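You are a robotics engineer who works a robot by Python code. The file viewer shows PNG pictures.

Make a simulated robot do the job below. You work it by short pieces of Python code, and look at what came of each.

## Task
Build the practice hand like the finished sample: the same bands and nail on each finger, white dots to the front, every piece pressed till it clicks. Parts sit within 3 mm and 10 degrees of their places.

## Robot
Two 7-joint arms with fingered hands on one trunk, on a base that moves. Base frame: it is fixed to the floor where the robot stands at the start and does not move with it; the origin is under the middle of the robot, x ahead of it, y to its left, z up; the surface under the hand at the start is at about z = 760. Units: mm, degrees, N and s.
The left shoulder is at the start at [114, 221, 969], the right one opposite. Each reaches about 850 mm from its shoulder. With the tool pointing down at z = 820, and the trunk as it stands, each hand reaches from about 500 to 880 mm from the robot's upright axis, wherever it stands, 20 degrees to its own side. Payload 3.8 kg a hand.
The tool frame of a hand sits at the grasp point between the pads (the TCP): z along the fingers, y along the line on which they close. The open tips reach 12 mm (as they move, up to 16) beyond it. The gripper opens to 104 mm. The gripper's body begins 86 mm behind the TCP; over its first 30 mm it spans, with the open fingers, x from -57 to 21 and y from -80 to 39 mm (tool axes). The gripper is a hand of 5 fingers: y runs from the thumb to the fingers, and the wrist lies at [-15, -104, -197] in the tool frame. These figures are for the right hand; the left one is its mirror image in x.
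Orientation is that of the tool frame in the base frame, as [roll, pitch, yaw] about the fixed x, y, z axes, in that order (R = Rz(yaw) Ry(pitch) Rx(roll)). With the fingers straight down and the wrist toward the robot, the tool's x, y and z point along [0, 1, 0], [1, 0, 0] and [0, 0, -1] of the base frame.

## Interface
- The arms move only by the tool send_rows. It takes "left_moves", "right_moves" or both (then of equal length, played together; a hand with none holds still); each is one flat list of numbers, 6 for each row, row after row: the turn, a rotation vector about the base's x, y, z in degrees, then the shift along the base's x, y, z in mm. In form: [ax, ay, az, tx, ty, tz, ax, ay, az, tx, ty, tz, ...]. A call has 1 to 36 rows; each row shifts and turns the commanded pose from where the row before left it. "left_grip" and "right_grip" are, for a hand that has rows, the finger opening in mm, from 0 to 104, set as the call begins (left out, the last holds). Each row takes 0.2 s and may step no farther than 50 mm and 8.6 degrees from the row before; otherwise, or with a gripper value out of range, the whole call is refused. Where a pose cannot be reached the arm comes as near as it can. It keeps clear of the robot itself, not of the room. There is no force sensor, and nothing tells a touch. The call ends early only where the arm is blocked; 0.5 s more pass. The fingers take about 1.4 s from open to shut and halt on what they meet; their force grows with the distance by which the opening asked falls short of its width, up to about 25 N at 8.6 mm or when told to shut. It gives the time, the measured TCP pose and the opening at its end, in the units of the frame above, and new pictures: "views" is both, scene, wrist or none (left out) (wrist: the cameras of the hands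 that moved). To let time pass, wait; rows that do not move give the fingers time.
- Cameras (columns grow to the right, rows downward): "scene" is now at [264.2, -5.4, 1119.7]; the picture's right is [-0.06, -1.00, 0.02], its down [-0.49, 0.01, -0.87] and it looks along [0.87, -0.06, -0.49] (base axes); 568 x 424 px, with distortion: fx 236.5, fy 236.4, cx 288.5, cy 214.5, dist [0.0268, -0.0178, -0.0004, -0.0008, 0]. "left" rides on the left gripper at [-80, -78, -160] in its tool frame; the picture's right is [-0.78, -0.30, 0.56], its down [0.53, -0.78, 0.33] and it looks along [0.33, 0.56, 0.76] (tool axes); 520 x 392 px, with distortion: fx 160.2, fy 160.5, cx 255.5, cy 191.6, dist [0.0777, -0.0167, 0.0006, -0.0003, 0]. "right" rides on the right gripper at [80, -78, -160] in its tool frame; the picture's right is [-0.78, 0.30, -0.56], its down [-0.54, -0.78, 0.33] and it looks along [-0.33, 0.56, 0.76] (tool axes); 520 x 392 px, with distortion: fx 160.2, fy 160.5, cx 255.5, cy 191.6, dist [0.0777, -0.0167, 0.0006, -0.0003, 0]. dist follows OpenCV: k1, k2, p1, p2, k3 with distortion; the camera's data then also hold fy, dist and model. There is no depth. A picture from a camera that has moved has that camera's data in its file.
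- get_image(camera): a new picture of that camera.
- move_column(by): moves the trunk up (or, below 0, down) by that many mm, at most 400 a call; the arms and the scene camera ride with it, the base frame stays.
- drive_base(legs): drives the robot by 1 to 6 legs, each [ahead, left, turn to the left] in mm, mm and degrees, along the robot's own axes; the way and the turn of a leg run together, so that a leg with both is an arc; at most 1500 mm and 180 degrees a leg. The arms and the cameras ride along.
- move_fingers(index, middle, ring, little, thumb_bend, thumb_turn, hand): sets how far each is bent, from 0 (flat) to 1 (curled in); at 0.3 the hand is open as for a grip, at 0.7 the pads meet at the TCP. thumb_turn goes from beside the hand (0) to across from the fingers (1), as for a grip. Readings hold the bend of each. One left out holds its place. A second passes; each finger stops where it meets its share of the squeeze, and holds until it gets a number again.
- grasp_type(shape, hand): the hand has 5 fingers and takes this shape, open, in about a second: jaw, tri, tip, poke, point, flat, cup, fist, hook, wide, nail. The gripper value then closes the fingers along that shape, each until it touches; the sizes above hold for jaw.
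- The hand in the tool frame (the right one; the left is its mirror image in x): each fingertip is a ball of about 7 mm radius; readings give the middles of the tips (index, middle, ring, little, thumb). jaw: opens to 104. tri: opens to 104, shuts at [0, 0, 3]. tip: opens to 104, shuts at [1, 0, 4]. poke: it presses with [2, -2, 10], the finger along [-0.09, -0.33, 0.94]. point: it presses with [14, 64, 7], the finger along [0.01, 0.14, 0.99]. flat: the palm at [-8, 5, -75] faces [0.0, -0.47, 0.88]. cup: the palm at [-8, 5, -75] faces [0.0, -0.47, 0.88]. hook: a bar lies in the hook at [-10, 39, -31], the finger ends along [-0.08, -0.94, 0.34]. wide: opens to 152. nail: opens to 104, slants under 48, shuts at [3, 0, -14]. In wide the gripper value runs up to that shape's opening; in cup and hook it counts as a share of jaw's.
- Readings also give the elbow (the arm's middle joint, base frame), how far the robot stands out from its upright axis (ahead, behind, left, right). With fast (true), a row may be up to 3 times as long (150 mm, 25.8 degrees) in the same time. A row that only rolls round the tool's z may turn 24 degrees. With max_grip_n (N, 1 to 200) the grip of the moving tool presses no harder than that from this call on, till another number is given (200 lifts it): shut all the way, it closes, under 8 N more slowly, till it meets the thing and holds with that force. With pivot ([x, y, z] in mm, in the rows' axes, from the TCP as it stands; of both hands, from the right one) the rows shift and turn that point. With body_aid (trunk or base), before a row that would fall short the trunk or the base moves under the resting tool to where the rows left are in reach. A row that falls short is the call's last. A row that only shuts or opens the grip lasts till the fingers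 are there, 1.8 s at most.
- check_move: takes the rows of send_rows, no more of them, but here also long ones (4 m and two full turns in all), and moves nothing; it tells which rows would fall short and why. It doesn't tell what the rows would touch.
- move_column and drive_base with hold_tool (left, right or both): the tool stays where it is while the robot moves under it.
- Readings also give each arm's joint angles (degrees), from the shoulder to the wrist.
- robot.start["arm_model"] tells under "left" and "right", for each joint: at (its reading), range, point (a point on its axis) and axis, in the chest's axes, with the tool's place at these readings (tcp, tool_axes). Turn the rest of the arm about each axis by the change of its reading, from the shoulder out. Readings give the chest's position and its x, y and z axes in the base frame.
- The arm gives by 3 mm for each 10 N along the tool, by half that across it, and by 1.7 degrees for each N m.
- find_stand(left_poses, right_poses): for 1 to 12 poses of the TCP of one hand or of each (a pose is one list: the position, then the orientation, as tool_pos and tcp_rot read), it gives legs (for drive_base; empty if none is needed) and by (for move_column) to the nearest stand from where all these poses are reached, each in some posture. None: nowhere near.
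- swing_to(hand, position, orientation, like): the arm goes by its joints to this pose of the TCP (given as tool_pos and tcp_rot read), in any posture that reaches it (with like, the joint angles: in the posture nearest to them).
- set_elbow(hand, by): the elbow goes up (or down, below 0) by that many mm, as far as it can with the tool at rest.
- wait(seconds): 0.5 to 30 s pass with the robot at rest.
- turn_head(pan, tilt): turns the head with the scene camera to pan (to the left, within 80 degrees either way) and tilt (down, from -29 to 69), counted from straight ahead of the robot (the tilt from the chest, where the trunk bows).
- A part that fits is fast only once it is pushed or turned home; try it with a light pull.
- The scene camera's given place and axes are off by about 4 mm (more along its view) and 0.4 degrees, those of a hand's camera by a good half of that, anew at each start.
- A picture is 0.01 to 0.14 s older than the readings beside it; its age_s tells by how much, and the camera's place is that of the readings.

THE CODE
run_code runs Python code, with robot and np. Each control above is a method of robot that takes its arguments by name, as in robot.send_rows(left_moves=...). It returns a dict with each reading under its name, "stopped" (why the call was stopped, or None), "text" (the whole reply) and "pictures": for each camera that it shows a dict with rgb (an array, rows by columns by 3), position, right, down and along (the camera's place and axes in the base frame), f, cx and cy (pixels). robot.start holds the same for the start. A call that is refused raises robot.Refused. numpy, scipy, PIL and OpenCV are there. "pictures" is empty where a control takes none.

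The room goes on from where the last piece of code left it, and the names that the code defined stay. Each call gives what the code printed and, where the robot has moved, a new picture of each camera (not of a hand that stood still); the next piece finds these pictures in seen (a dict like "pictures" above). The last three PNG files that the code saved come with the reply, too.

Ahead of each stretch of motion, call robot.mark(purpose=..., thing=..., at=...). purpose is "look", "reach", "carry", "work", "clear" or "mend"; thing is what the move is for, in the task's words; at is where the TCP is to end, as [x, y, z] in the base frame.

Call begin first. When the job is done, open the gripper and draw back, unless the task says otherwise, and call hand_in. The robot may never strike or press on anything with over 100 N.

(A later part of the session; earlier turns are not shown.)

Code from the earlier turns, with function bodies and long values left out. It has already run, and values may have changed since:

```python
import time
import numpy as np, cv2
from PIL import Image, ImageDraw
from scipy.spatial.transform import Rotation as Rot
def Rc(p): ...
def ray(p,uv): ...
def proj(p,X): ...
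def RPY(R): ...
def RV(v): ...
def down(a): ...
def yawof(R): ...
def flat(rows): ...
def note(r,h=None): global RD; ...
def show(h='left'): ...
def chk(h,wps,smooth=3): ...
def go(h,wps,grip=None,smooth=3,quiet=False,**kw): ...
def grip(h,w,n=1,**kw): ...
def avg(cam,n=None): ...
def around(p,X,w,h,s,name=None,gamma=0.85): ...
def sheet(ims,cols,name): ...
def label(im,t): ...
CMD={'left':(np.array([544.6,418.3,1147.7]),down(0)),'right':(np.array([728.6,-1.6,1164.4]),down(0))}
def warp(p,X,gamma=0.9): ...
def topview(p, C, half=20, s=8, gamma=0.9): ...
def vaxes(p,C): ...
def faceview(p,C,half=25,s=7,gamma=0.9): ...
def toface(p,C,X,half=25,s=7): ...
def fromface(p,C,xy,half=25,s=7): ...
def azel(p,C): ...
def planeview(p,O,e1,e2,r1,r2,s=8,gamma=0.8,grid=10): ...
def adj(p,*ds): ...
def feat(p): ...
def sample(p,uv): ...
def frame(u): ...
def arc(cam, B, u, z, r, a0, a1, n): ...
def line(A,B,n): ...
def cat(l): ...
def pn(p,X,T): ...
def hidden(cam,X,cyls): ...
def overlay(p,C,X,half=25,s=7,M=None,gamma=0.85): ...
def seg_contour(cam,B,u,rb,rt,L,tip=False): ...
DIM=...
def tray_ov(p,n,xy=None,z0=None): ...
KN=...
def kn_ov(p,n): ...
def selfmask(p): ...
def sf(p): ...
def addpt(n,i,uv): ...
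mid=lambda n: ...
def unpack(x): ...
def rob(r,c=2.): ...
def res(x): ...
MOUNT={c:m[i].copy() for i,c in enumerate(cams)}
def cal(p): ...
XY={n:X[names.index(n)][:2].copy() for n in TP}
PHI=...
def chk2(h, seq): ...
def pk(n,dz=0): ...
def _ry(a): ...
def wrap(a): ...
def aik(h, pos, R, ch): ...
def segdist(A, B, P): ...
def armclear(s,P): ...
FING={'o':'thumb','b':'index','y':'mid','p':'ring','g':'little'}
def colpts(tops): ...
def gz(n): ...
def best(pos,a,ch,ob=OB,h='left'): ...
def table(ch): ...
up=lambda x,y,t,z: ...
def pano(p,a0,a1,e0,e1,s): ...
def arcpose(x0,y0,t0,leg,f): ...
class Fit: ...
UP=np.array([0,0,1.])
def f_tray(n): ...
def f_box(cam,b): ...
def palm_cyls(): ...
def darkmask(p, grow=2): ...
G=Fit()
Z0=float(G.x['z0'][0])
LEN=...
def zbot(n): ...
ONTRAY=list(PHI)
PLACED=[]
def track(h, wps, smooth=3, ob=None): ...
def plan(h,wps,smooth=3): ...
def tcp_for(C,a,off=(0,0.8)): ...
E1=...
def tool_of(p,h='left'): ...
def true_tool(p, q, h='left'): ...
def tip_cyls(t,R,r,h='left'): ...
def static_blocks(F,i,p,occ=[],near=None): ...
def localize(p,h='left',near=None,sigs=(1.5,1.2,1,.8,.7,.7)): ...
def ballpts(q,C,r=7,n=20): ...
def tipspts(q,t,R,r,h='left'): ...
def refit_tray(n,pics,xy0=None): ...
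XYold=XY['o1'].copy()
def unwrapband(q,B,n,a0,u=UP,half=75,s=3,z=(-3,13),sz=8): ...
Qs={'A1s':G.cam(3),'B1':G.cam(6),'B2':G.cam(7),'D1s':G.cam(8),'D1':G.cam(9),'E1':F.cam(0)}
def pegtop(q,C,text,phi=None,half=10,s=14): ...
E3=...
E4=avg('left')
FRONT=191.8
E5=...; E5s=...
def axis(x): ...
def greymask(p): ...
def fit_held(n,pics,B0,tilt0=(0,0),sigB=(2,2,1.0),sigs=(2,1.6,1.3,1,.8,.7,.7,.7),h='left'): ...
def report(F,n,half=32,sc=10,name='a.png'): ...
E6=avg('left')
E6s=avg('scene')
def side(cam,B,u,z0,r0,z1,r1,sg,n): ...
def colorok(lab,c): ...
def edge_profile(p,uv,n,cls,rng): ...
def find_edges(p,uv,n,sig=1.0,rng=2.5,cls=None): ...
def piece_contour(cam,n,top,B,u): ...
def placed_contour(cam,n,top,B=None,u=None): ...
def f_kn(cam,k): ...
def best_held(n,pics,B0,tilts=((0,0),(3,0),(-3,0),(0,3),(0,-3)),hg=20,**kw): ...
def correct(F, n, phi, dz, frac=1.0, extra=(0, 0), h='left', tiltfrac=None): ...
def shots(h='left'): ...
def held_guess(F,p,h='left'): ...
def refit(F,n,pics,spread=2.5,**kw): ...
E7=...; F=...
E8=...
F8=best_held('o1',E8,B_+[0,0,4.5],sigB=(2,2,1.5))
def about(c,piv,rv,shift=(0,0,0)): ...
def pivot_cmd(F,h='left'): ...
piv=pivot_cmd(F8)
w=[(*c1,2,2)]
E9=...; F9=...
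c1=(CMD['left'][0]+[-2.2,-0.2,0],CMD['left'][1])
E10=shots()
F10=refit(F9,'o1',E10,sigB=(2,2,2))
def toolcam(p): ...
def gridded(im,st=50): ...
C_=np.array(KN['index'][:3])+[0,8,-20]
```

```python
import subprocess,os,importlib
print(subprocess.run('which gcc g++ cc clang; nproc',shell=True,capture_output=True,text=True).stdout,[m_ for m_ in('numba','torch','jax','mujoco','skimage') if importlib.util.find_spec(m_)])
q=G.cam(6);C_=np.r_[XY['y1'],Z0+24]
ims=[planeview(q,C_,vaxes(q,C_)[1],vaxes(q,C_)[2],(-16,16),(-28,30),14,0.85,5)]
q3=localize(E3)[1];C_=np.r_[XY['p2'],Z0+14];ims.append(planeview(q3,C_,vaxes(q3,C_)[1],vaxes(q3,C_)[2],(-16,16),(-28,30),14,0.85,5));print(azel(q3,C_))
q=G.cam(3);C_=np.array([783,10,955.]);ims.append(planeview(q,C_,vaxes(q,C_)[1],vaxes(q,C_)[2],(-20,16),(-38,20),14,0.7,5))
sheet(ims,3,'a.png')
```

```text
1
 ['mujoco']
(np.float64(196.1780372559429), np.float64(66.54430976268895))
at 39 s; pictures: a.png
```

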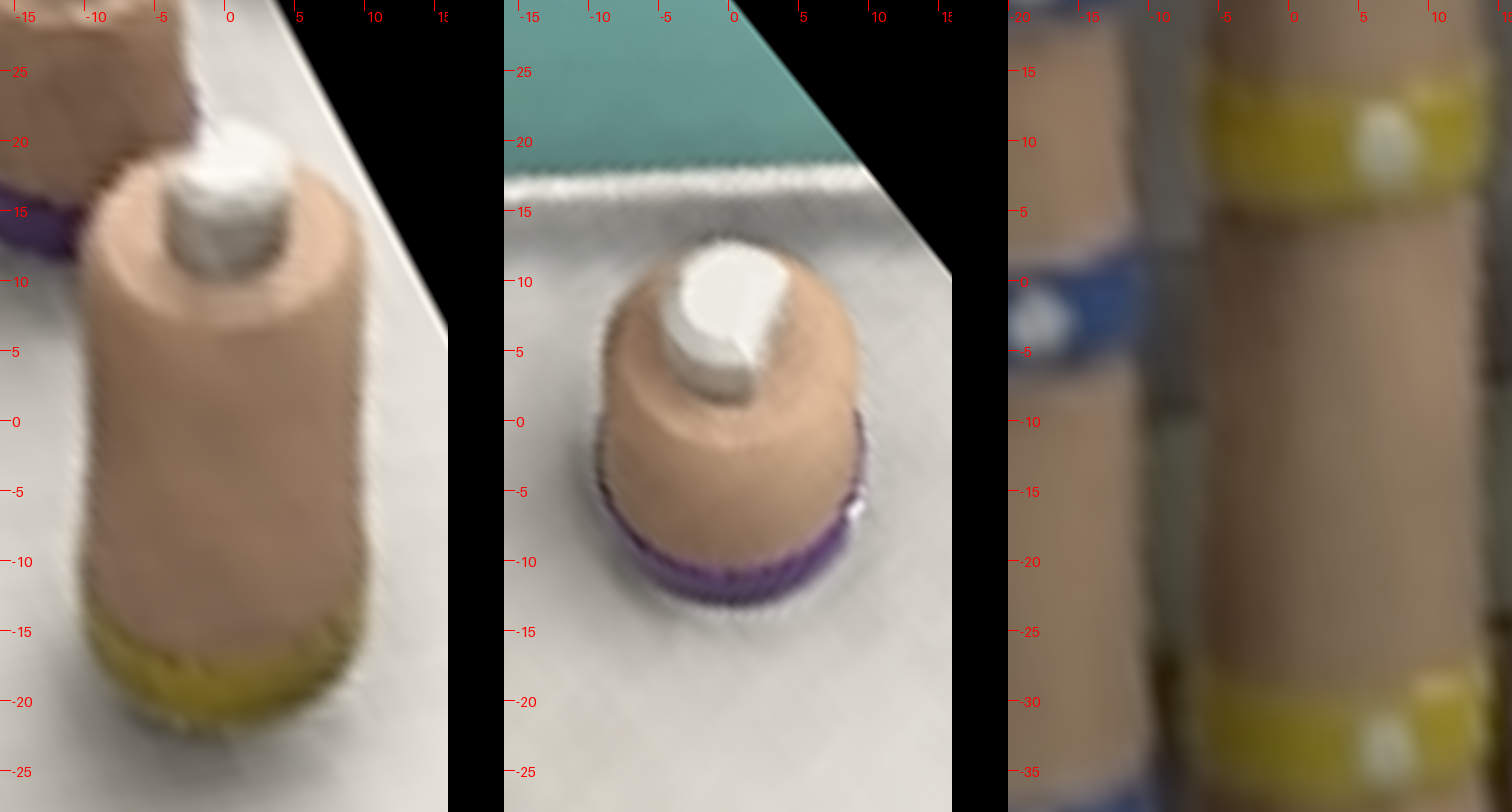

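```python
lib12=r'''
SHP=globals().get('SHP',{})
GP=globals().get('GP',dict(pr=4.3,ph=7.,pf=2.3,bt=7.6))
def prims(n,sh,gp=None):
    # sh: band radius, body radius low, body radius top, waist, length (tips: band radius, low, top, bulge, length, nail bed distance, bed foot)
    gp=gp or GP;rb,r0,r1,wa,L=sh[:5];bt=gp['bt'];o=[]
    if n[0]=='K':
        o=[(-9,r0,-1,r1,0,None),(-1,r1,-.3,r1-.3,0,None),(-.3,r1-.3,0,r1-1,0,None)];L=0
    else:
        o=[(0,rb-.9,.9,rb,1,None),(.9,rb,bt-.4,rb,1,None),(bt-.4,rb,bt,r0,1,None)]
        if n[1]!='3':
            s=np.linspace(0,1,6);z=bt+(L-1-bt)*s;r=r0+(r1-r0)*s-wa*np.sin(np.pi*s)**2
            o+=[(z[i],r[i],z[i+1],r[i+1],0,None) for i in range(5)]+[(L-1,r1,L-.3,r1-.3,0,None),(L-.3,r1-.3,L,r1-1,0,None)]
        else:
            zf=sh[6];s=np.array([0,.3,.55,.75,.9,1]);z=zf+(L-.6-zf)*s;r=r0+(r1-r0)*s**wa
            o+=[(bt,r0,zf,r0,0,None)]+[(z[i],r[i],z[i+1],r[i+1],0,(sh[5],sh[5])) for i in range(5)]+[(L-.6,r1,L,r1-.7,0,(sh[5],sh[5]))]
    if n[1]!='3': o+=[(L,gp['pr'],L+gp['ph']-1,gp['pr'],3,(gp['pf'],gp['pf'])),(L+gp['ph']-1,gp['pr'],L+gp['ph'],gp['pr']-.8,5,(gp['pf'],gp['pf']-.8))]
    return o,L
# classes: 0 skin, 1 band, 2 top face, 3 peg side, 4 peg flat, 5 peg chamfer, 6 peg top, 7 dot, 8 nail bed, 9 hole, 10 ledge
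def trace(n,sh,o,d,gp=None):
    pr,L=prims(n,sh,gp);N=len(d);T=np.full(N,np.inf,np.float32);C=np.full(N,-1,np.int8);NN=np.zeros((N,3),np.float32)
    dx,dy,dz=d.T;a2=dx*dx+dy*dy;b2=o[0]*dx+o[1]*dy;c2=o[0]**2+o[1]**2
    for z0,r0,z1,r1,cl,fl in pr:
        ta=(z0-o[2])/dz;tb=(z1-o[2])/dz;t0=np.minimum(ta,tb);t1=np.maximum(ta,tb)
        tc=np.clip(-b2/a2,t0,t1);ii=np.nonzero((a2*tc*tc+2*b2*tc+c2<max(r0,r1)**2)&(t0<T))[0]
        if not len(ii): continue
        X_,Y_,Z_=dx[ii],dy[ii],dz[ii];t0=t0[ii];t1=t1[ii];k=(r1-r0)/(z1-z0);px=o[0]+t0*X_;py=o[1]+t0*Y_;pz=o[2]+t0*Z_;rr=r0+k*(pz-z0)
        A=X_*X_+Y_*Y_-(k*Z_)**2;B=px*X_+py*Y_-rr*k*Z_;Cc=px*px+py*py-rr*rr;D=B*B-A*Cc;sq=np.sqrt(np.maximum(D,0));H=t1-t0
        with np.errstate(all='ignore'):
            se=np.where(Cc<=0,0,np.where((D>0)&(sq-B>0),Cc/(sq-B),np.inf));sx=np.where(A>0,(sq-B)/A,np.inf);sx=np.where((A<=0)&(Cc<=0)&(B>0),-Cc/(sq+B),sx)
        face=np.where(Cc<=0,0,1);sx=np.minimum(sx,H)
        if fl is not None:
            kf=(fl[1]-fl[0])/(z1-z0);f0=px-(fl[0]+kf*(pz-z0));fd=X_-kf*Z_
            with np.errstate(all='ignore'): sf=-f0/fd
            en=(fd<0)&(sf>se);se=np.where(en,sf,se);face=np.where(en,2,face);sx=np.where(fd>0,np.minimum(sx,sf),sx)
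        ok=(se<=sx)&(t0+se<T[ii]);j=ii[ok];se=se[ok];face=face[ok];T[j]=t0[ok]+se
        hx=px[ok]+se*X_[ok];hy=py[ok]+se*Y_[ok];hr=np.hypot(hx,hy)+1e-9;nr=1/np.hypot(1,k)
        nn=np.c_[hx/hr*nr,hy/hr*nr,np.full(len(j),-k*nr)];nn[face==0]=[0,0,1];nn[face==2]=[1,0,0];NN[j]=nn
        capc={0:2 if z1>L-.01 else(10 if n[1]=='3' else 0),1:1,3:5,5:6}[cl];flc={0:8,1:1,3:4,5:5}[cl]
        C[j]=np.where(face==0,capc,np.where(face==2,flc,cl))
    hit=C>=0;Pt=np.zeros((N,3),np.float32);Pt[hit]=o+T[hit,None]*d[hit]
    if n[1]=='3': C[(C==2)&(np.hypot(Pt[:,0],Pt[:,1])<2.5)]=9
    if n[0]!='K':
        c=np.array([sh[0]-2.9,0,4.05])-o;b=d@c;D=b*b-(c@c-3.55**2);t=b-np.sqrt(np.maximum(D,0));m=(D>0)&(t<T);C[m]=7;T[m]=t[m]
    return C,NN,Pt,L
def basis(C,NN,Pt,L):
    nx,ny,nz=NN.T;z=np.clip(Pt[:,2]/max(L,10)-.5,-1,1);x=Pt[:,0]/10;y=Pt[:,1]/10;one=np.ones(len(C),np.float32);sk=(C==0)|(C==2)|(C==8)|(C==10);zp=(Pt[:,2]-L)/7-.5
    l=[(sk,[one,nx,ny,nz]),(C==0,[nx*nx-ny*ny,nx*ny,z,z*nx,z*ny,z*z]),(C==2,[one,x,y]),(C==1,[one,nx,ny,nz,nx*nx-ny*ny,nx*ny]),((C>=3)&(C<=6),[one,nz]),(C==3,[nx,ny,zp]),(C==4,[one,zp]),(C==5,[one,nx,ny]),(C==7,[one]),(C==8,[one,z]),(C==9,[one]),(C==10,[one])]
    return np.stack([m*f for m,fs in l for f in fs]+[(C>=0)*one],-1).astype(np.float32)
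MAIN=[0,13,19,29,32]
PSF={'scene':(.55,1.0),'left':(.5,1.0),'right':(.8,1.2)}
def localR(x):
    a,b,u=frame(axis(x));c,s=np.cos(np.radians(x[5])),np.sin(np.radians(x[5]));return np.c_[c*a+s*b,-s*a+c*b,u]
class Photo:
    def __init__(s,q,n,x,sh,occ=None,ss=4,pad=3,grid=3.):
        s.q=q;s.n=n;s.ss=ss;R=localR(x);L=sh[4] if n[0]!='K' else 0;t=np.linspace(0,6.28,16)
        rings=[(0,sh[0]+1),(L,sh[1]+.5),(L+7,5)] if n[0]!='K' else [(-5,sh[1]+.5),(0,sh[1]+.5),(7,5)]
        if n[1]=='3': rings=[(0,sh[0]+1),(L*.7,sh[0]),(L,sh[2]+1.5)]
        uv=proj(q,np.vstack([x[:3]+np.c_[r*np.cos(t),r*np.sin(t),z+0*t]@R.T for z,r in rings]));H,W=q['rgb'].shape[:2]
        u0,v0=np.maximum(np.floor(uv.min(0)-pad),0).astype(int);u1,v1=np.minimum(np.ceil(uv.max(0)+pad)+1,[W,H]).astype(int);s.box=(u0,v0,u1,v1);s.h,s.w=v1-v0,u1-u0
        gu=u0-.5+(np.arange(s.w*ss)+.5)/ss;gv=v0-.5+(np.arange(s.h*ss)+.5)/ss;U,V_=np.meshgrid(gu,gv)
        rg=np.random.default_rng(1);s.d=ray(q,np.c_[U.ravel(),V_.ravel()]+rg.uniform(-.5,.5,(U.size,2))/ss)
        s.img=cv2.cvtColor(np.ascontiguousarray(q['rgb'][v0:v1,u0:u1],np.float32)/255,cv2.COLOR_RGB2YCrCb).reshape(-1,3)*255
        m=np.zeros((s.h,s.w),np.uint8);cv2.fillConvexPoly(m,cv2.convexHull(np.round(uv-[u0,v0]).astype(np.int32)),1);m=cv2.dilate(m,cv2.getStructuringElement(cv2.MORPH_ELLIPSE,(2*pad-1,2*pad-1))).ravel()>0
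        U,V_=np.meshgrid(np.arange(u0,u1),np.arange(v0,v1));dd=ray(q,np.c_[U.ravel(),V_.ravel()])
        # points on the piece's axis plane, for the test against things in front
        hd=(x[:3]-q['position'])*[1,1,0];D=np.linalg.norm(hd);hd/=D;tt=np.minimum((D-3)/np.maximum(dd@hd,1e-3),(q['position'][2]-x[2]+(0 if n[0]!='K' else 5))/np.maximum(-dd[:,2],1e-3));Xp=q['position']+dd*tt[:,None]
        if occ: m&=~hidden(q['position'],Xp,occ)
        if n[0]=='K':
            C,NN,Pt,_=trace(n,sh,(q['position']-x[:3])@R,dd@R);m&=~((dd*((q['position'][2]-x[2]+3)/-dd[:,2])[:,None]+q['position']-x[:3])@hd<-np.sqrt(np.maximum((sh[1]+1)**2-((dd*((q['position'][2]-x[2]+3)/-dd[:,2])[:,None]+q['position']-x[:3])@np.cross(hd,UP))**2,0)))
        s.m=m;gx=np.arange(0,s.w+grid,grid);gy=np.arange(0,s.h+grid,grid);bx=np.maximum(0,1-abs(np.arange(s.w)[:,None]-gx)/grid);by=np.maximum(0,1-abs(np.arange(s.h)[:,None]-gy)/grid)
        s.G=np.kron(by,bx)[m].astype(np.float32);Dx=np.kron(np.eye(len(gy)),np.diff(np.eye(len(gx)),axis=0));Dy=np.kron(np.diff(np.eye(len(gy)),axis=0),np.eye(len(gx)));s.LG=Dx.T@Dx+Dy.T@Dy
        s.wt=np.ones(m.sum());s.y=s.img[m]
    def cover(s,x,sh,gp=None):
        R=localR(x);B=basis(*trace(s.n,sh,(s.q['position']-x[:3])@R,s.d@R,gp))
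        B=B.reshape(s.h,s.ss,s.w,s.ss,-1).mean((1,3));k=B.shape[-1]
        return [cv2.GaussianBlur(B,(0,0),sg,borderType=cv2.BORDER_REPLICATE).reshape(-1,k)[s.m] for sg in PSF[s.q['cam']]]
    def design(s,B): return np.c_[B[:,:-1],(1-B[:,-1:])*s.G]
    def linear(s,Bs,reps=2):
        nb=Bs[0].shape[1]-1
        for rep in range(reps):
            s.sol=[];s.res=[]
            for k,chs in((0,[0]),(1,[1,2])):
                A=s.design(Bs[k]);Aw=A*s.wt[:,None];H=A.T@Aw;lam=np.full(nb,.03 if k==0 else .4);lam[MAIN]=.003;H[np.arange(nb),np.arange(nb)]+=lam;H[nb:,nb:]+=(.04 if k==0 else .1)*s.LG+1e-4*np.eye(len(s.LG))
                y=s.y[:,chs]-(100 if k==0 else 128);Hi=np.linalg.inv(H);c=Hi@(Aw.T@y);s.sol.append((A,Aw,Hi,c));s.res.append(A@c-y)
            e2=(s.res[0][:,0]/6)**2+((s.res[1]/3)**2).sum(1);s.cost=np.log1p(e2/2).sum()*2
            if rep<reps-1: s.wt=1/(1+e2/2)
        s.wnext=1/(1+e2/2)
    def pred(s,Bs):
        nb=Bs[0].shape[1]-1
        return [B[:,:-1]@c[:nb]+(1-B[:,-1:])*(s.G@c[nb:]) for B,(A,Aw,Hi,c) in zip(Bs,s.sol)]
    def normal(s,f,npar,steps):
        # f(dx) -> cover images
        s.linear(f(np.zeros(npar)));J=[[],[]]
        for j in range(npar):
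            e=np.eye(npar)[j]*steps[j];a=s.pred(f(e));b=s.pred(f(-e))
            for k in(0,1): J[k].append((a[k]-b[k])/(2*steps[j]))
        H=np.zeros((npar,npar));g=np.zeros(npar)
        for k,sg in((0,6.),(1,3.)):
            A,Aw,Hi,c=s.sol[k]
            for ch in range(c.shape[1]):
                Jk=np.array([j[:,ch] for j in J[k]]).T;M=Aw.T@Jk;H+=(Jk.T@(s.wt[:,None]*Jk)-M.T@Hi@M)/sg**2;g+=Jk.T@(s.wt*s.res[k][:,ch])/sg**2
        s.wt=s.wnext;return H/2,g/2
    def pics(s,C,half=24,sc=8):
        out=[]
        for mode in(0,1):
            a=s.img.copy()
            if mode: a[s.m,0]=s.y[:,0]+s.res[0][:,0];a[s.m,1:]=s.y[:,1:]+s.res[1];a[~s.m,0]*=.45
            rgb=np.array(s.q['rgb'],np.float32);u0,v0,u1,v1=s.box
            if mode: rgb*=.45
            rgb[v0:v1,u0:u1]=cv2.cvtColor((a/255).astype(np.float32).reshape(s.h,s.w,3),cv2.COLOR_YCrCb2RGB)*255
            out.append(faceview(dict(s.q,rgb=rgb),C,half,sc,0.75))
        return out
def photofit(phs,get,v0,sig,steps,it=5,mean=None):
    # get(v,k) -> (x, shape, peg constants) for picture k
    v=np.array(v0,float);mean=v.copy() if mean is None else np.array(mean,float);sig=np.array(sig,float);steps=np.array(steps,float)
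    for i in range(it):
        H=np.diag(1/sig**2);g=(v-mean)/sig**2
        for k,ph in enumerate(phs):
            h,gg=ph.normal(lambda d:ph.cover(*get(v+d,k)),len(v),steps);H=H+h;g=g+gg
        dv=-np.linalg.solve(H,g);v+=dv*(1.4 if i<it-1 else 1)
        if np.abs(dv/steps).max()<.08: break
    for k,ph in enumerate(phs): ph.linear(ph.cover(*get(v,k)))
    return v,np.sqrt(np.diag(np.linalg.inv(H))),sum(p.cost for p in phs)
'''
open('lib12.py','w').write(lib12); exec(lib12)
Qs['E3']=q3
for n in PHI:
    rb,rt,_=DIM[n];SHP[n]=[rb,rb-.4,rt+.2,.3,LEN[n]] if n[1]!='3' else [rb,rb-.3,rb-4,2.5,LEN[n],rb-4,10]
def shapefit(n,views,xy=None,it=4):
    x0=np.r_[XY[n] if xy is None else xy,Z0,0,0,PHI[n]]
    phs=[Photo(Qs[v],n,x0,SHP[n],[(*XY[m],Z0,Z0+LEN[m]+7,DIM[m][0]+1) for m in ONTRAY if m!=n]) for v in views]
    def get(v,k): return np.r_[v[:2],Z0,0,0,v[2]],list(v[3:8]),dict(pr=v[8],ph=v[9],pf=v[10],bt=v[11])
    v,sd,c=photofit(phs,get,[*x0[:2],PHI[n],*SHP[n],GP['pr'],GP['ph'],GP['pf'],GP['bt']],[1,1,8,.6,.6,.6,.4,1,.5,.7,.5,.7],[.25,.25,3,.25,.25,.25,.25,.4,.25,.4,.25,.4],it)
    print(n,v,'\n   sd',sd);return v,phs
t_=time.time();v,phs=shapefit('y1',['B1','D1','E3','A1s']);print(time.time()-t_)
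ims=[p_.pics(np.r_[XY['y1'],Z0+25],30,6) for p_ in phs];sheet([i[0] for i in ims]+[i[1] for i in ims],4,'a.png')
```

```text
y1 [861.3  238.38   1.97  10.7   10.29   9.52   0.04  43.78   4.35   8.24   2.98   8.79] 
   sd [0.02 0.02 0.96 0.03 0.06 0.03 0.06 0.06 0.03 0.1  0.06 0.25]
7.728387117385864
at 39 s; pictures: a.png
```

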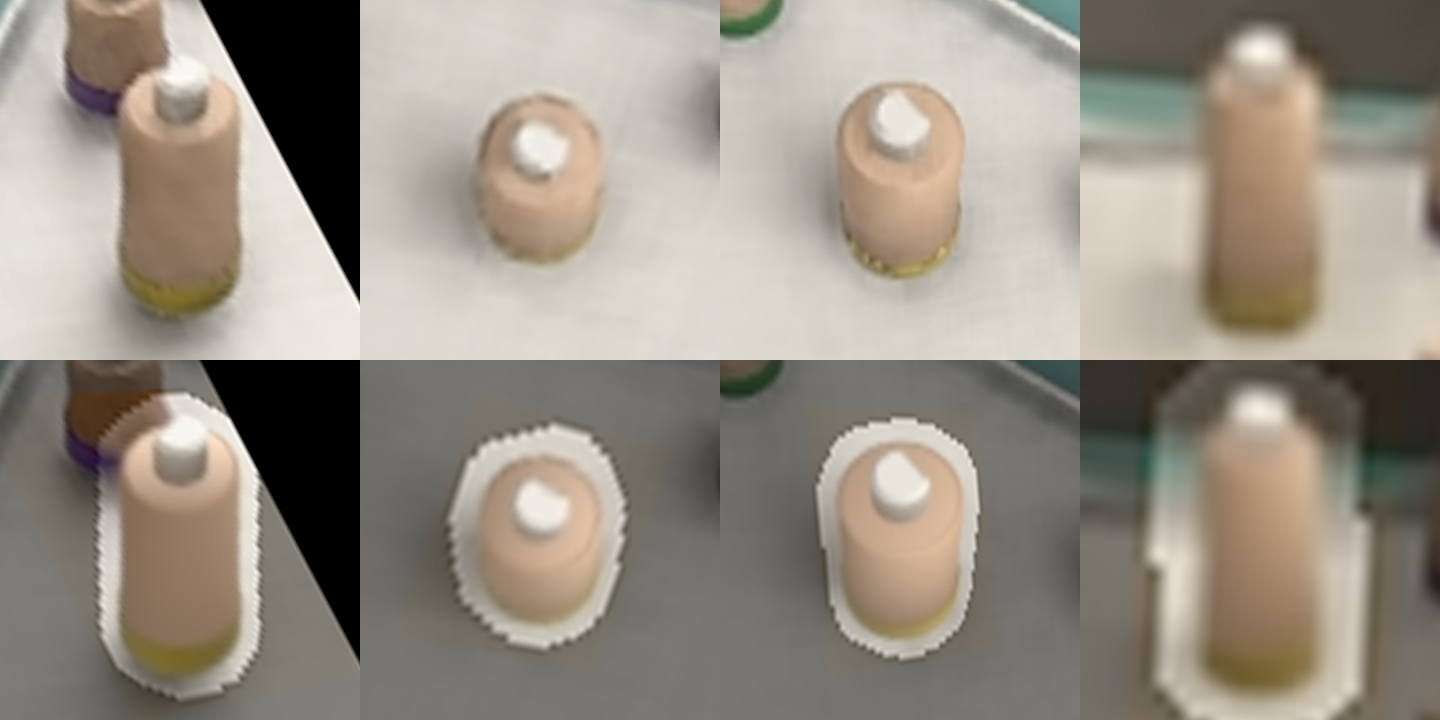

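```python
for cam_,idx in (('left',[0,1,2]),('scene',[3])):
    for sy,sc_ in [(.25,1),(.35,1),(.5,1),(.65,1),(.35,.5),(.35,.75),(.35,1.3)]:
        PSF[cam_]=(sy,sc_);c=0
        for k in idx:
            ph=phs[k];ph.wt[:]=1;ph.linear(ph.cover(np.r_[v[:2],Z0,0,0,v[2]],list(v[3:8]),dict(pr=v[8],ph=v[9],pf=v[10],bt=v[11])),3);c+=ph.cost
        print(cam_,sy,sc_,round(c),end=' | ')
    print()
PSF['left']=(.38,.75);PSF['scene']=(.4,.8)
GP.update(ph=7.8,pf=2.8,bt=7.8)
Qs['E1']=localize(E1)[1]
RES={}
for n,vs in {'y1':['B1','D1','E3','E1','A1s'],'p1':['B1','D1','E1','E3','A1s'],'b1':['B2','D1','E1','A1s'],'b2':['B1','D1','E1','D1s'],'y2':['B2','D1','E1','E3'],'p2':['B2','D1','E3','A1s'],'g1':['B1','E1','E3','D1s'],'g2':['B1','D1','E1','E3']}.items():
    RES[n]=shapefit(n,vs)[0]
RES['o1']=shapefit('o1',['B2','D1','D1s'],XYold)[0]
```

```text
left 0.25 1 2776 | left 0.35 1 2738 | left 0.5 1 2648 | left 0.65 1 2778 | left 0.35 0.5 2998 | left 0.35 0.75 2818 | left 0.35 1.3 2731 | 
scene 0.25 1 216 | scene 0.35 1 213 | scene 0.5 1 205 | scene 0.65 1 230 | scene 0.35 0.5 229 | scene 0.35 0.75 217 | scene 0.35 1.3 215 | 
y1 [861.33 238.28   3.57  10.72  10.25   9.55   0.08  43.84   4.31   8.13   2.89   9.21] 
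   sd [0.01 0.01 0.66 0.02 0.05 0.02 0.05 0.05 0.02 0.07 0.04 0.19]
p1 [810.4  329.33  65.75  10.32   9.74   9.05  -0.09  41.23   4.35   8.59   2.84   8.36] 
   sd [0.02 0.03 1.02 0.03 0.06 0.04 0.07 0.09 0.05 0.14 0.06 0.13]
b1 [764.26 234.41 214.64  10.51   9.99   9.04  -0.14  39.75   4.26   7.42   2.78   8.55] 
   sd [0.03 0.02 0.86 0.03 0.07 0.04 0.08 0.12 0.04 0.18 0.07 0.24]
b2 [753.57 324.16 185.42   9.99   9.45   8.83  -0.03  23.76   4.32   8.68   2.69   8.54] 
   sd [0.02 0.03 1.2  0.03 0.07 0.05 0.09 0.14 0.05 0.19 0.08 0.14]
y2 [792.09 166.56 120.11  10.15   9.61   8.96   1.25  28.5    4.3    8.69   2.82   8.2 ] 
   sd [0.02 0.02 0.47 0.03 0.06 0.02 0.17 0.09 0.02 0.11 0.03 0.24]
p2 [897.55 210.65 265.81   9.84   9.36   8.63   0.14  25.58   4.3    8.18   2.87   7.92] 
   sd [0.03 0.02 0.6  0.03 0.04 0.02 0.07 0.08 0.02 0.09 0.05 0.13]
g1 [768.37 428.25 153.31   9.75   9.08   8.57   0.13  32.09   4.42   7.81   2.69   8.23] 
   sd [0.03 0.04 1.4  0.04 0.1  0.07 0.11 0.16 0.06 0.19 0.11 0.16]
g2 [864.3  296.86 110.36   9.2    8.58   7.91  -0.01  19.99   4.31   7.91   2.54   8.28] 
   sd [0.02 0.02 0.72 0.02 0.06 0.05 0.08 0.1  0.04 0.14 0.05 0.13]
o1 [710.78 276.78 284.42  11.33  10.9    9.82  -0.35  35.33   4.38   7.78   2.51   8.02] 
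   sd [0.05 0.04 0.71 0.05 0.11 0.07 0.1  0.15 0.06 0.19 0.09 0.26]
at 39 s; pictures: none, as the robot has not moved
```

```python
PSF['left']=(.5,1.1);PSF['scene']=(.5,1.2);GP.update(pr=4.33,ph=8.1,pf=2.78,bt=8.3)
for n,v in RES.items():
    SHP[n]=[v[3],v[4],v[5],0.,LEN[n]-1.0]
    if n!='o1': XY[n]=v[:2].copy();PHI[n]=v[2]
Qs.update({'A0s':G.cam(0),'A0':G.cam(1),'A1':G.cam(4),'E8':F8.cam(0),'E10':F10.cam(0),'E7':F.cam(0),'E7s':F.cam(1),'E10s':F10.cam(1),'E9':F9.cam(0)})
KP={};ims=[]
for f,k in KN.items():
    vs=['D1s','A1s','A0s','A1']+([] if f=='thumb' else ['E7','E8','E10','E10s'])
    x0=np.r_[k[0],k[1],k[2]-.7,0,0,FRONT];sh=[0,k[3]+.7,k[3]+.3,0,0]
    oc=[(g[0],g[1],g[2]-20,g[2],g[3]+1) for ff,g in KN.items() if ff!=f]
    phs=[Photo(Qs[v],'K1',x0,sh,oc) for v in vs]
    v,sd,c=photofit(phs,lambda v,k:(np.r_[v[:3],0,0,v[3]],[0,v[4]+.4,v[4],0,0],None),[*x0[:3],FRONT,sh[2]],[1,1,1.5,8,.7],[.25,.25,.3,3,.25],5)
    KP[f]=v;print(f,v,v[:3]-k[:3],'sd',sd)
    ims+=phs[0].pics(x0[:3],17,8)+phs[3 if f=='thumb' else 5].pics(x0[:3],17,8)
sheet(ims,4,'a.png')
```

```text
thumb [550.1  261.26 854.03 192.49  11.1 ] [-0.16  0.02 -0.67] sd [0.08 0.06 0.11 1.64 0.09]
index [556.64 231.23 914.52 191.53  10.03] [ 0.    0.14 -0.34] sd [0.04 0.03 0.05 0.76 0.03]
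mid [561.61 206.59 919.65 192.13  10.44] [-0.32  0.22 -0.3 ] sd [0.04 0.02 0.05 0.66 0.03]
ring [566.83 181.99 915.65 193.57   9.79] [-0.15  0.27 -0.22] sd [0.05 0.02 0.05 0.67 0.03]
little [571.8  157.26 906.7  192.5    9.49] [-0.15  0.13 -0.39] sd [0.04 0.02 0.05 0.58 0.04]
at 39 s; pictures: a.png
```

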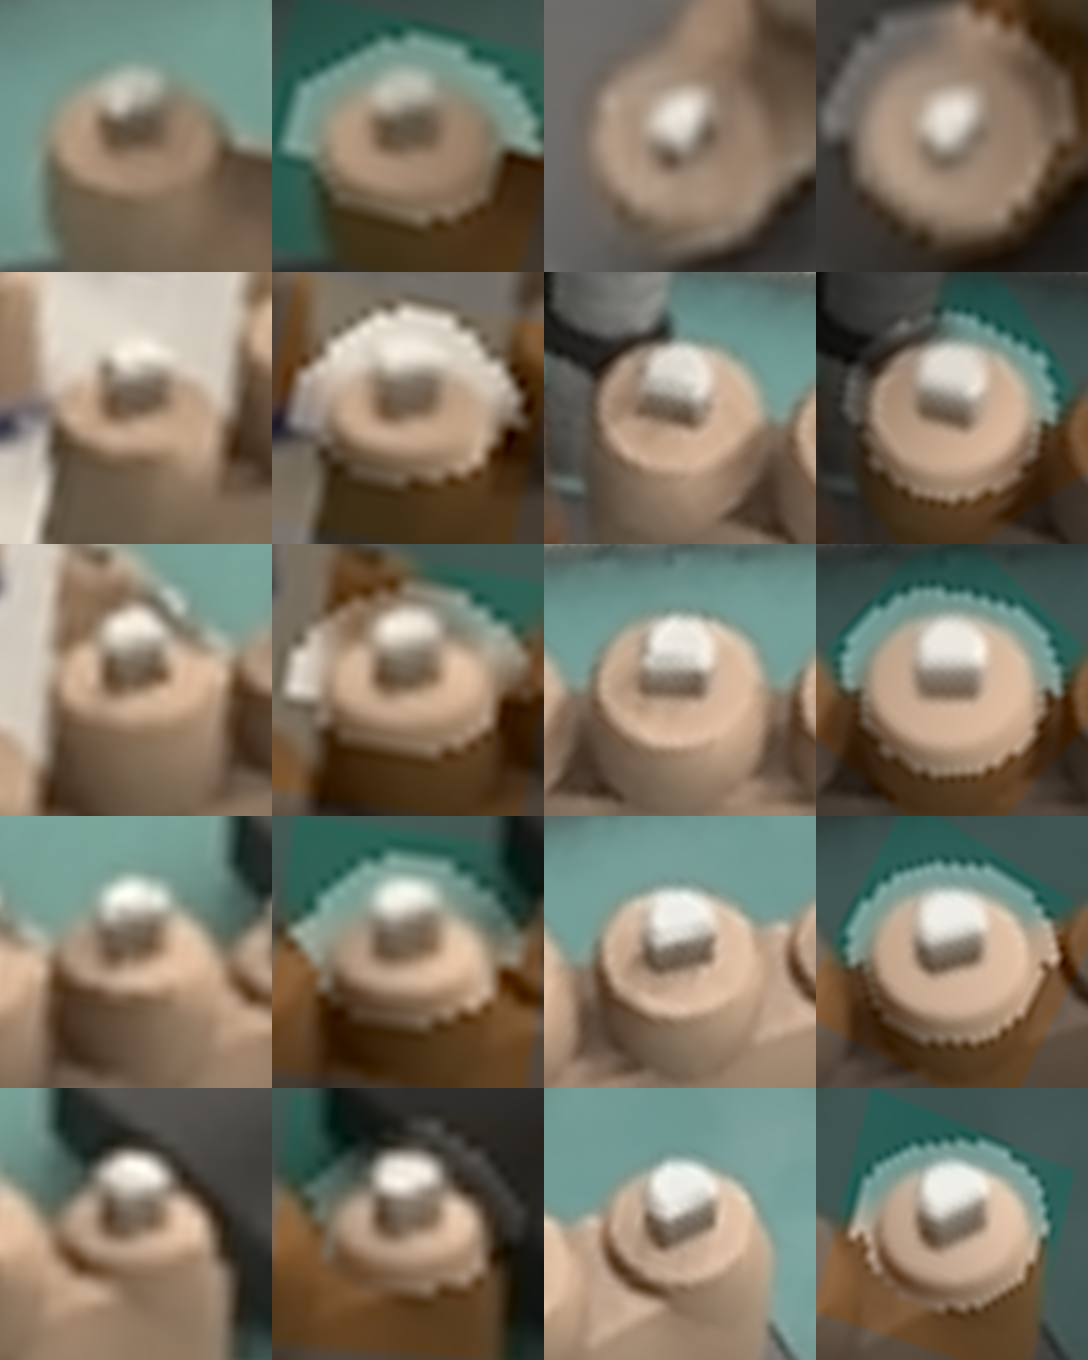

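```python
lib13=r'''
def finger_occ(t,R,r,h='left',grow=0.):
    T_=np.array(r[h+'_fingertips']);o=[]
    for j in((0,1,4) if r[h+'_shape']=='tri' else(0,4)):
        x=T_[j];sg=-1 if j==4 else 1
        ch=[(-.5,3,6.5),(1.5,-1,8.3),(5,-5,9.3),(9,-11,10),(13,-18,11),(18,-27,13),(24,-40,15),(28,-55,17)] if j==4 else [(-1,2,6.5),(2,-2,7.5),(7,-7,8.5),(13,-12,9.5),(20,-22,10),(27,-35,10),(32,-50,11)]
        for dy,dz,rad in ch:
            c=t+R@(x+[0,sg*dy,dz]);rad+=grow;o.append((c[0],c[1],c[2]-rad*.72,c[2]+rad*.72,rad))
    return o
def columns(skip=None):
    o=[]
    for f,k in KN.items():
        ns=[m for m in PLACED if FING[m[0]]==f];zt=max([k[2]]+[zbot(m)+LEN[m] for m in ns])
        if f!=skip: o+=[(k[0],k[1],k[2]-20,zt,k[3]+1.5),(k[0],k[1],zt,zt+8,5.5)]
    return o
class Held:
    def __init__(s,n,pics,x0=None,prev=None,sig=(2,2,2,3,3,8),h='left',it=6,inhand=None,near=None,quiet=False,starts=None):
        s.n=n;s.pics=pics;s.h=h;s.Q=[]
        p=pics[0];t,R=tool_of(p,h)
        if x0 is None:
            if prev is not None: inhand=prev.inhand
            x0=x_from(t,R,inhand)
        for p in pics:
            F=Fit();i=F.view(p);static_blocks(F,i,p,tip_cyls(t,R,p['read'],h)+[(x0[0],x0[1],x0[2],x0[2]+LEN[n]+7,DIM[n][0]+1)],near);F.solve((1.5,1.2,1,.8,.7,.7));s.Q.append(F.cam(0))
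        s.t,s.R=true_tool(pics[0],s.Q[0],h);s.cmd=pics[0]['cmd'][h]
        if inhand is not None: x0=x_from(s.t,s.R,inhand)
        oc=finger_occ(s.t,s.R,p['read'],h)+columns(FING[n[0]])+palm_cyls()[:5]*(n[0]!='o')
        best=None
        for d in starts or [np.zeros(6)]:
            phs=[Photo(q,n,np.array(x0),SHP[n],oc) for q in s.Q]
            v,sd,c=photofit(phs,lambda v,k:(v,SHP[n],None),np.array(x0)+d,sig,[.3,.3,.4,.8,.8,3],it,mean=x0)
            if starts: print('    ',v,round(c))
            if best is None or c<best[2]: best=(v,sd,c,phs)
        s.x,s.sd,s.cost,s.phs=best;s.inhand=(s.R.T@(s.x[:3]-s.t),s.R.T@localR(s.x))
        k=KN[FING[n[0]]];s.off=s.x[:3]-[k[0],k[1],zbot(n)]
        if not quiet: s.say()
    def say(s):
        u=s.inhand[1][:,2];print(s.n,'off',s.off,'tilt',s.x[3:5],'dot %.1f'%(s.x[5]%360),'sd',s.sd,'| tool-cmd',s.t-s.cmd[0],'in hand',s.inhand[0],np.degrees(u[:2]))
    def ims(s,half=24,sc=8):
        C=s.x[:3]+axis(s.x)*(LEN[s.n]*.45);l=[p.pics(C,half,sc) for p in s.phs];return [i for a in l for i in a]
    def aim(s,dz,extra=(0,0),tf=1.,yf=1.):
        k=KN[FING[s.n[0]]];dR=RV([0,0,yf*wrap(FRONT-s.x[5])])@Rot.from_rotvec(np.cross(axis(s.x),UP)*tf).as_matrix()
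        tn=np.array([k[0]+extra[0],k[1]+extra[1],zbot(s.n)+dz])+dR@(s.t-s.x[:3]);return s.cmd[0]+tn-s.t,dR@s.cmd[1]
def x_from(t,R,inhand):
    M=R@inhand[1];u=M[:,2];return np.r_[t+R@inhand[0],np.degrees(np.arctan(u[:2]/u[2])),np.degrees(np.arctan2(M[1,0],M[0,0]))%360]
'''
open('lib13.py','w').write(lib13); exec(lib13)
FRONT=192.2
for f in KN: KN[f][:2]=list((np.array(KN[f][:2])+KP[f][:2])/2)
ih=(np.array([1.,1.5,28.7]),down(92).T@RV([0,0,283]))
HS=[Held('o1',p,inhand=ih) for p in ([E5,E5s],[E6,E6s],E7,E8,E9,E10)]
sheet([i for H in (HS[2],HS[3],HS[5]) for i in H.ims()],4,'a.png')
```

```text
o1 off [-1.73  1.65 11.7 ] tilt [ 2.08 -0.95] dot 195.8 sd [0.15 0.12 0.22 0.23 0.26 0.94] | tool-cmd [-2.51  2.25 -0.38] in hand [ 0.63  1.97 30.61] [-1.44  1.89]
o1 off [-2.11  3.72 13.04] tilt [ 1.38 -2.97] dot 195.5 sd [0.18 0.11 0.21 0.27 0.25 1.05] | tool-cmd [-2.91  2.75 -0.01] in hand [ 2.24  2.04 29.62] [-3.54  1.12]
o1 off [-0.33 -0.83  9.9 ] tilt [-0.73  2.74] dot 180.4 sd [0.17 0.16 0.26 0.27 0.3  1.13] | tool-cmd [-3.65  2.53 -1.19] in hand [ 0.85  3.45 29.83] [-0.93 -0.02]
o1 off [-0.66  0.02  7.12] tilt [1.38 2.04] dot 192.9 sd [0.18 0.14 0.26 0.27 0.33 1.07] | tool-cmd [-3.51  2.08  2.43] in hand [ 1.59  2.34 28.07] [-1.3  -0.65]
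o1 off [-0.26 -0.21  6.28] tilt [1.46 1.27] dot 191.9 sd [0.16 0.14 0.23 0.24 0.27 1.3 ] | tool-cmd [-3.    2.43  1.7 ] in hand [ 1.08  1.9  29.82] [-2.02 -0.7 ]
o1 off [-1.09  0.01  7.21] tilt [ 0.62 -0.25] dot 191.4 sd [0.18 0.14 0.24 0.28 0.28 1.11] | tool-cmd [-1.65  1.43  2.71] in hand [ 2.49  1.84 29.82] [-3.54 -1.44]
at 39 s; pictures: a.png
```

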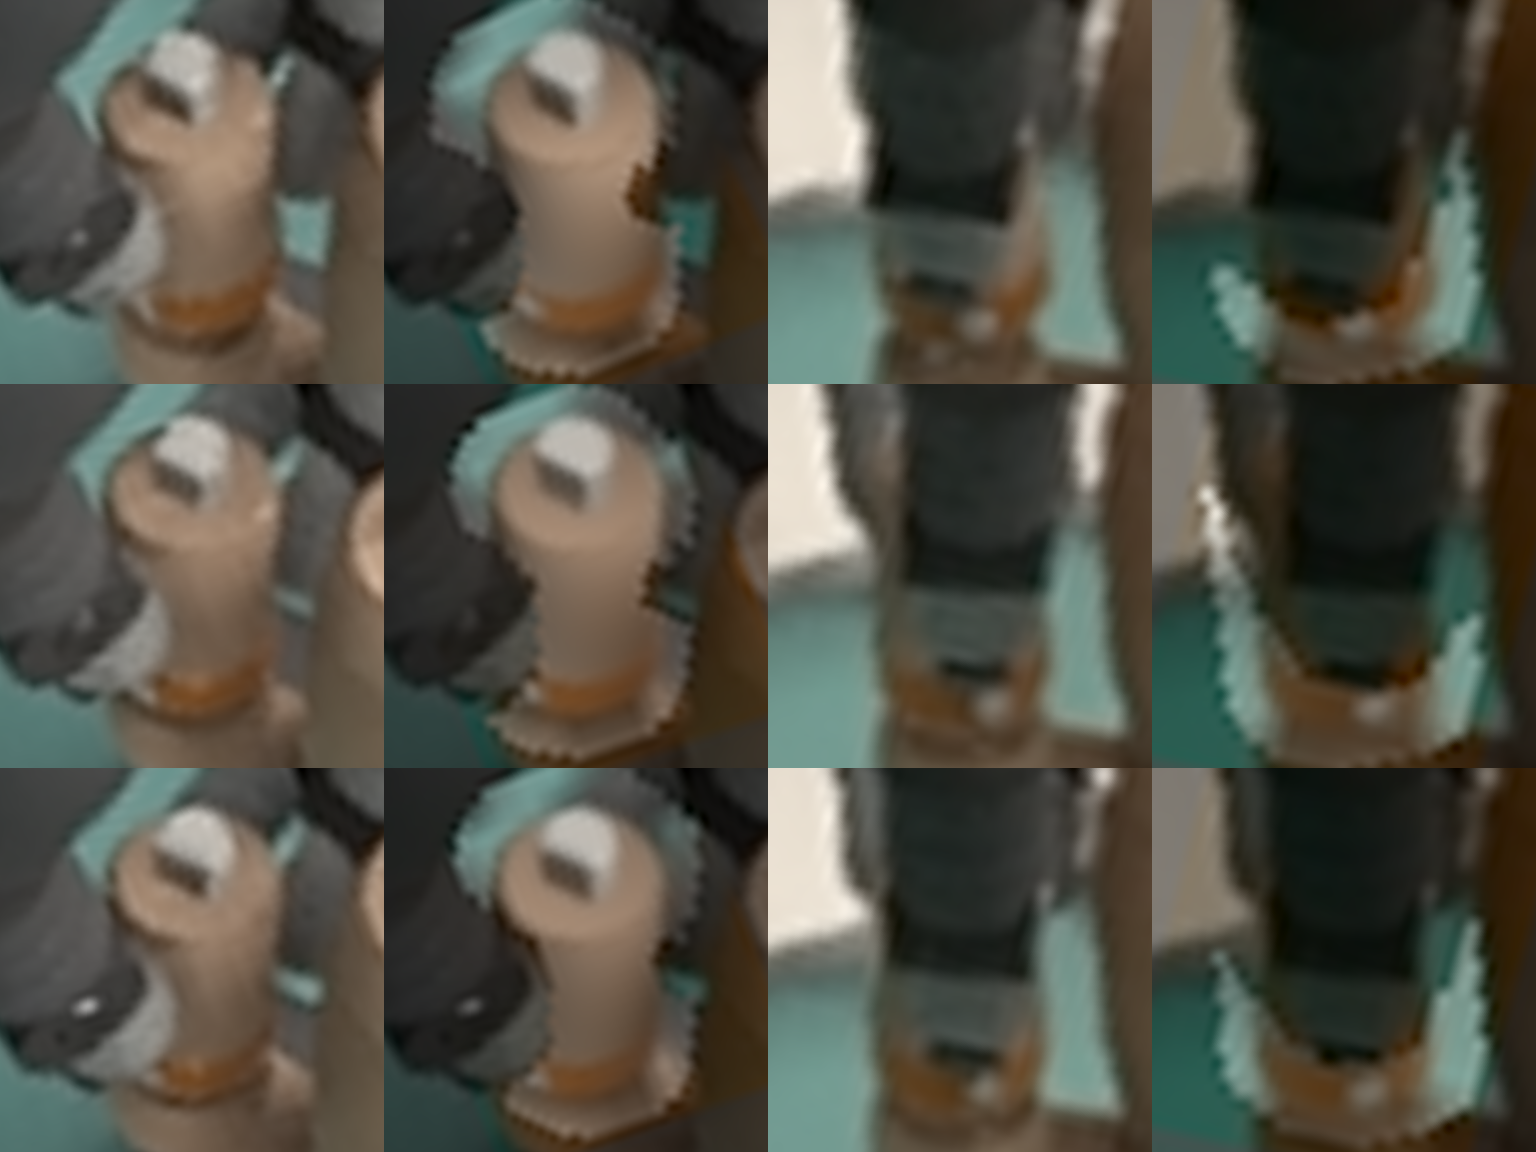

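```python
c1=(CMD['left'][0]+[1.8,0.2,-1],CMD['left'][1]);c2=(c1[0]+[0,0,-5],c1[1])
w=[(*c1,2),(*c2,1.5)]
if plan('left',w,1):
    go('left',w,smooth=1,max_grip_n=20)
    E11=shots();H=Held('o1',E11,prev=HS[4],sig=(2,2,4,3,3,8),starts=[np.zeros(6),np.array([0,0,2.5,0,0,0])]);sheet(H.ims(),4,'a.png')
```

```text
5 rows: every row is in reach
   model: arm clearance 151, ik err 0.1, q end [ 23. 121.  20. 141.  91. -84. 106.] elbow [ 509.  613. 1130.]
left t 40.1 pos [551.3 261.2 889.5] yaw -3.9 err [-0.45  1.87  6.33] rot [-0.63 -0.16  0.18] open 11.4 stopped None
   q [24.9, 120.0, 20.0, 141.3, 91.4, -84.8, 105.6] elbow [510.8, 617.5, 1127.8] chest [108.6, 364.7, 985.2]
   tips [[-9.2, 10.9, 3.7], [7.9, 13.7, 4.3], [25.1, -3.2, -65.1], [36.7, -5.6, -71.2], [1.3, -14.0, 2.8]] [0.66, 0.65, 1.0, 1.0, 0.65, 1.0]
     [549.67 261.3  860.64   3.27   0.52 188.8 ] 830
     [549.67 261.35 861.24   2.83   0.12 189.17] 829
o1 off [-0.51  0.1   6.54] tilt [2.83 0.12] dot 189.2 sd [0.19 0.13 0.23 0.29 0.26 1.1 ] | tool-cmd [-1.98  2.21  6.47] in hand [ 1.5   0.92 28.35] [-3.13  0.8 ]
at 40 s; pictures: scene, a.png
```

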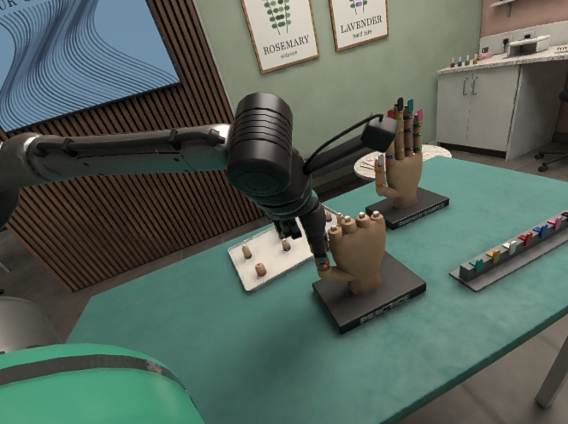

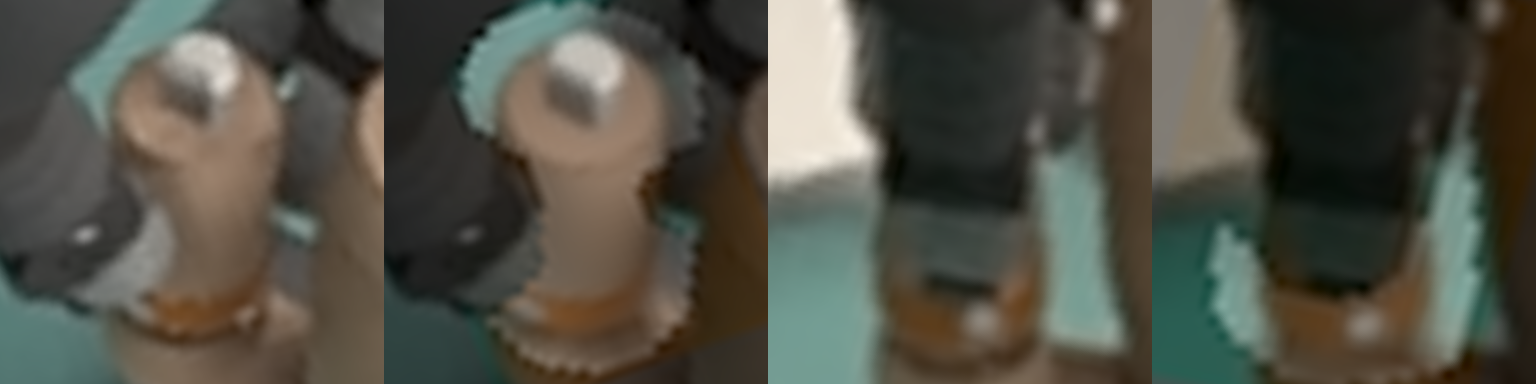

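```python
piv=CMD['left'][0]+H.x[:3]-H.t
c1=about(CMD['left'],piv,(0,0,2),(-0.8,0,2.5));c2=about(CMD['left'],piv,(0,0,14),(-0.8,0,2.5))
w=[(*c1,2,2),(*c2,2,1.5)]
if plan('left',w,1):
    go('left',w,smooth=1)
    E12=shots();H=Held('o1',E12,prev=H,sig=(2,2,4,3,3,8),starts=[np.zeros(6),np.array([0,0,0,0,0,-7])]);sheet(H.ims(),4,'a.png')
```

```text
10 rows: every row is in reach
   model: arm clearance 150, ik err 0.1, q end [ 18. 129.  24. 138.  97. -87. 119.] elbow [ 499.  584. 1161.]
left t 42.5 pos [548.1 259.5 889.6] yaw 9.9 err [-2.8   0.15  3.93] rot [-0.38 -0.27 -0.02] open 11.4 stopped None
   q [19.0, 128.3, 24.6, 138.5, 97.3, -87.1, 119.7] elbow [501.3, 587.5, 1161.3] chest [109.2, 364.0, 985.3]
   tips [[-9.2, 10.9, 3.7], [9.0, 14.9, 4.0], [25.1, -3.2, -65.1], [36.7, -5.6, -71.2], [1.3, -14.0, 2.8]] [0.67, 0.65, 1.0, 1.0, 0.65, 1.0]
     [547.6  260.15 860.06   2.08  -1.9  211.18] 1234
     [548.09 260.74 859.98   2.92  -0.87 194.81] 1033
o1 off [-2.09 -0.51  5.28] tilt [ 2.92 -0.87] dot 194.8 sd [0.28 0.19 0.37 0.4  0.45 1.9 ] | tool-cmd [-4.55 -0.04  2.71] in hand [ 2.74  2.95 28.2 ] [-4.66  0.73]
at 42 s; pictures: scene, left, a.png
```

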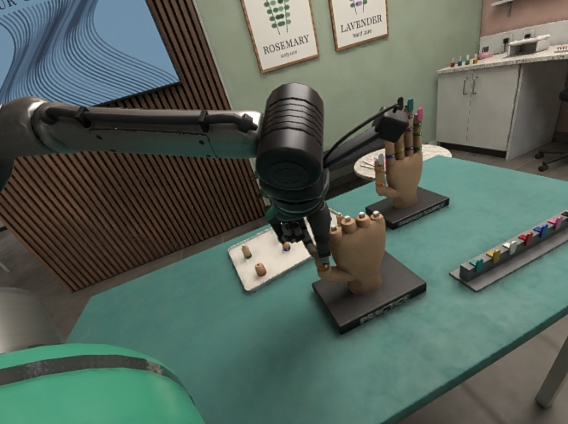

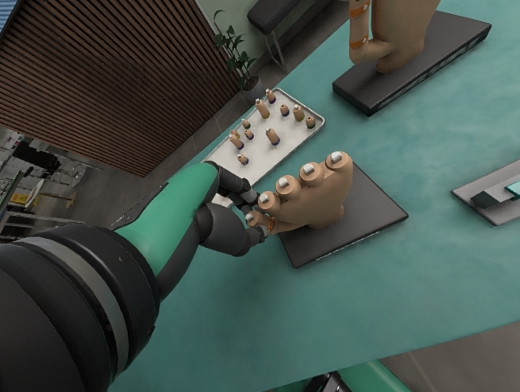

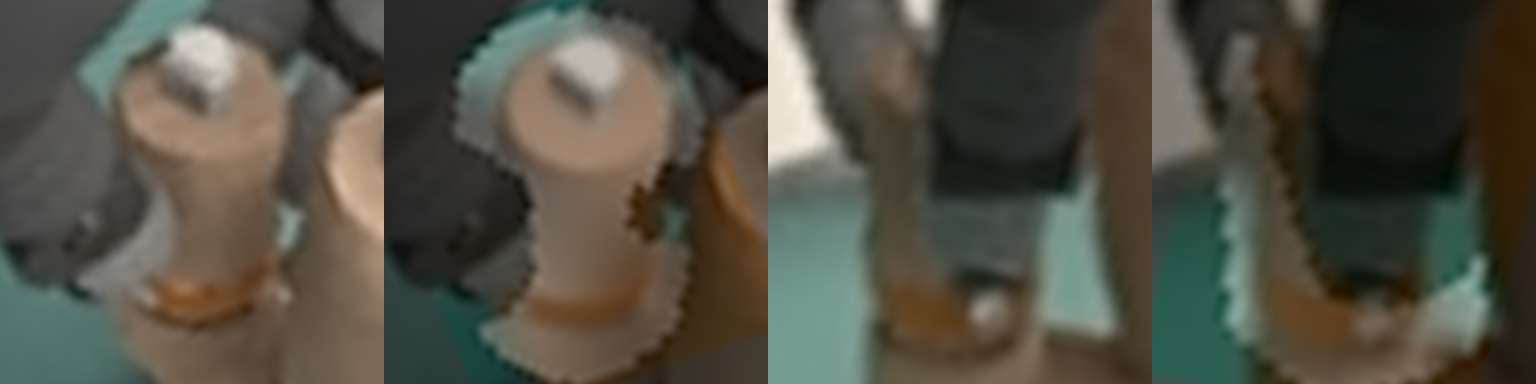

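```python
k=KN['thumb']
H=Held('o1',E12,x0=[k[0]-.5,k[1],k[2]+6.8,2,0,198],sig=(2,2,2,3,3,8),it=8,starts=[np.zeros(6),np.array([0,0,0,0,0,6]),np.array([0,0,0,0,0,-6])]);sheet(H.ims(),4,'a.png')
C_=np.array(k[:3])+[0,0,9]
H11=Held('o1',E11,prev=HS[4],quiet=True)
sheet([gridded(faceview(h_.Q[i],C_,18,10,0.7),60) for i in (0,1) for h_ in (HS[2],HS[4],H11,H)],4,'b.png')
```

```text
[549.99 261.08 859.77   1.23   1.02 197.58] 803
     [550.05 261.08 859.73   1.17   1.02 197.06] 804
     [549.89 261.15 859.83   1.35   0.84 197.86] 803
o1 off [-0.19 -0.16  5.07] tilt [1.23 1.02] dot 197.6 sd [0.19 0.14 0.26 0.28 0.3  1.19] | tool-cmd [-4.55 -0.04  2.71] in hand [ 2.76  4.88 28.35] [-2.52 -0.61]
at 42 s; pictures: a.png, b.png
```

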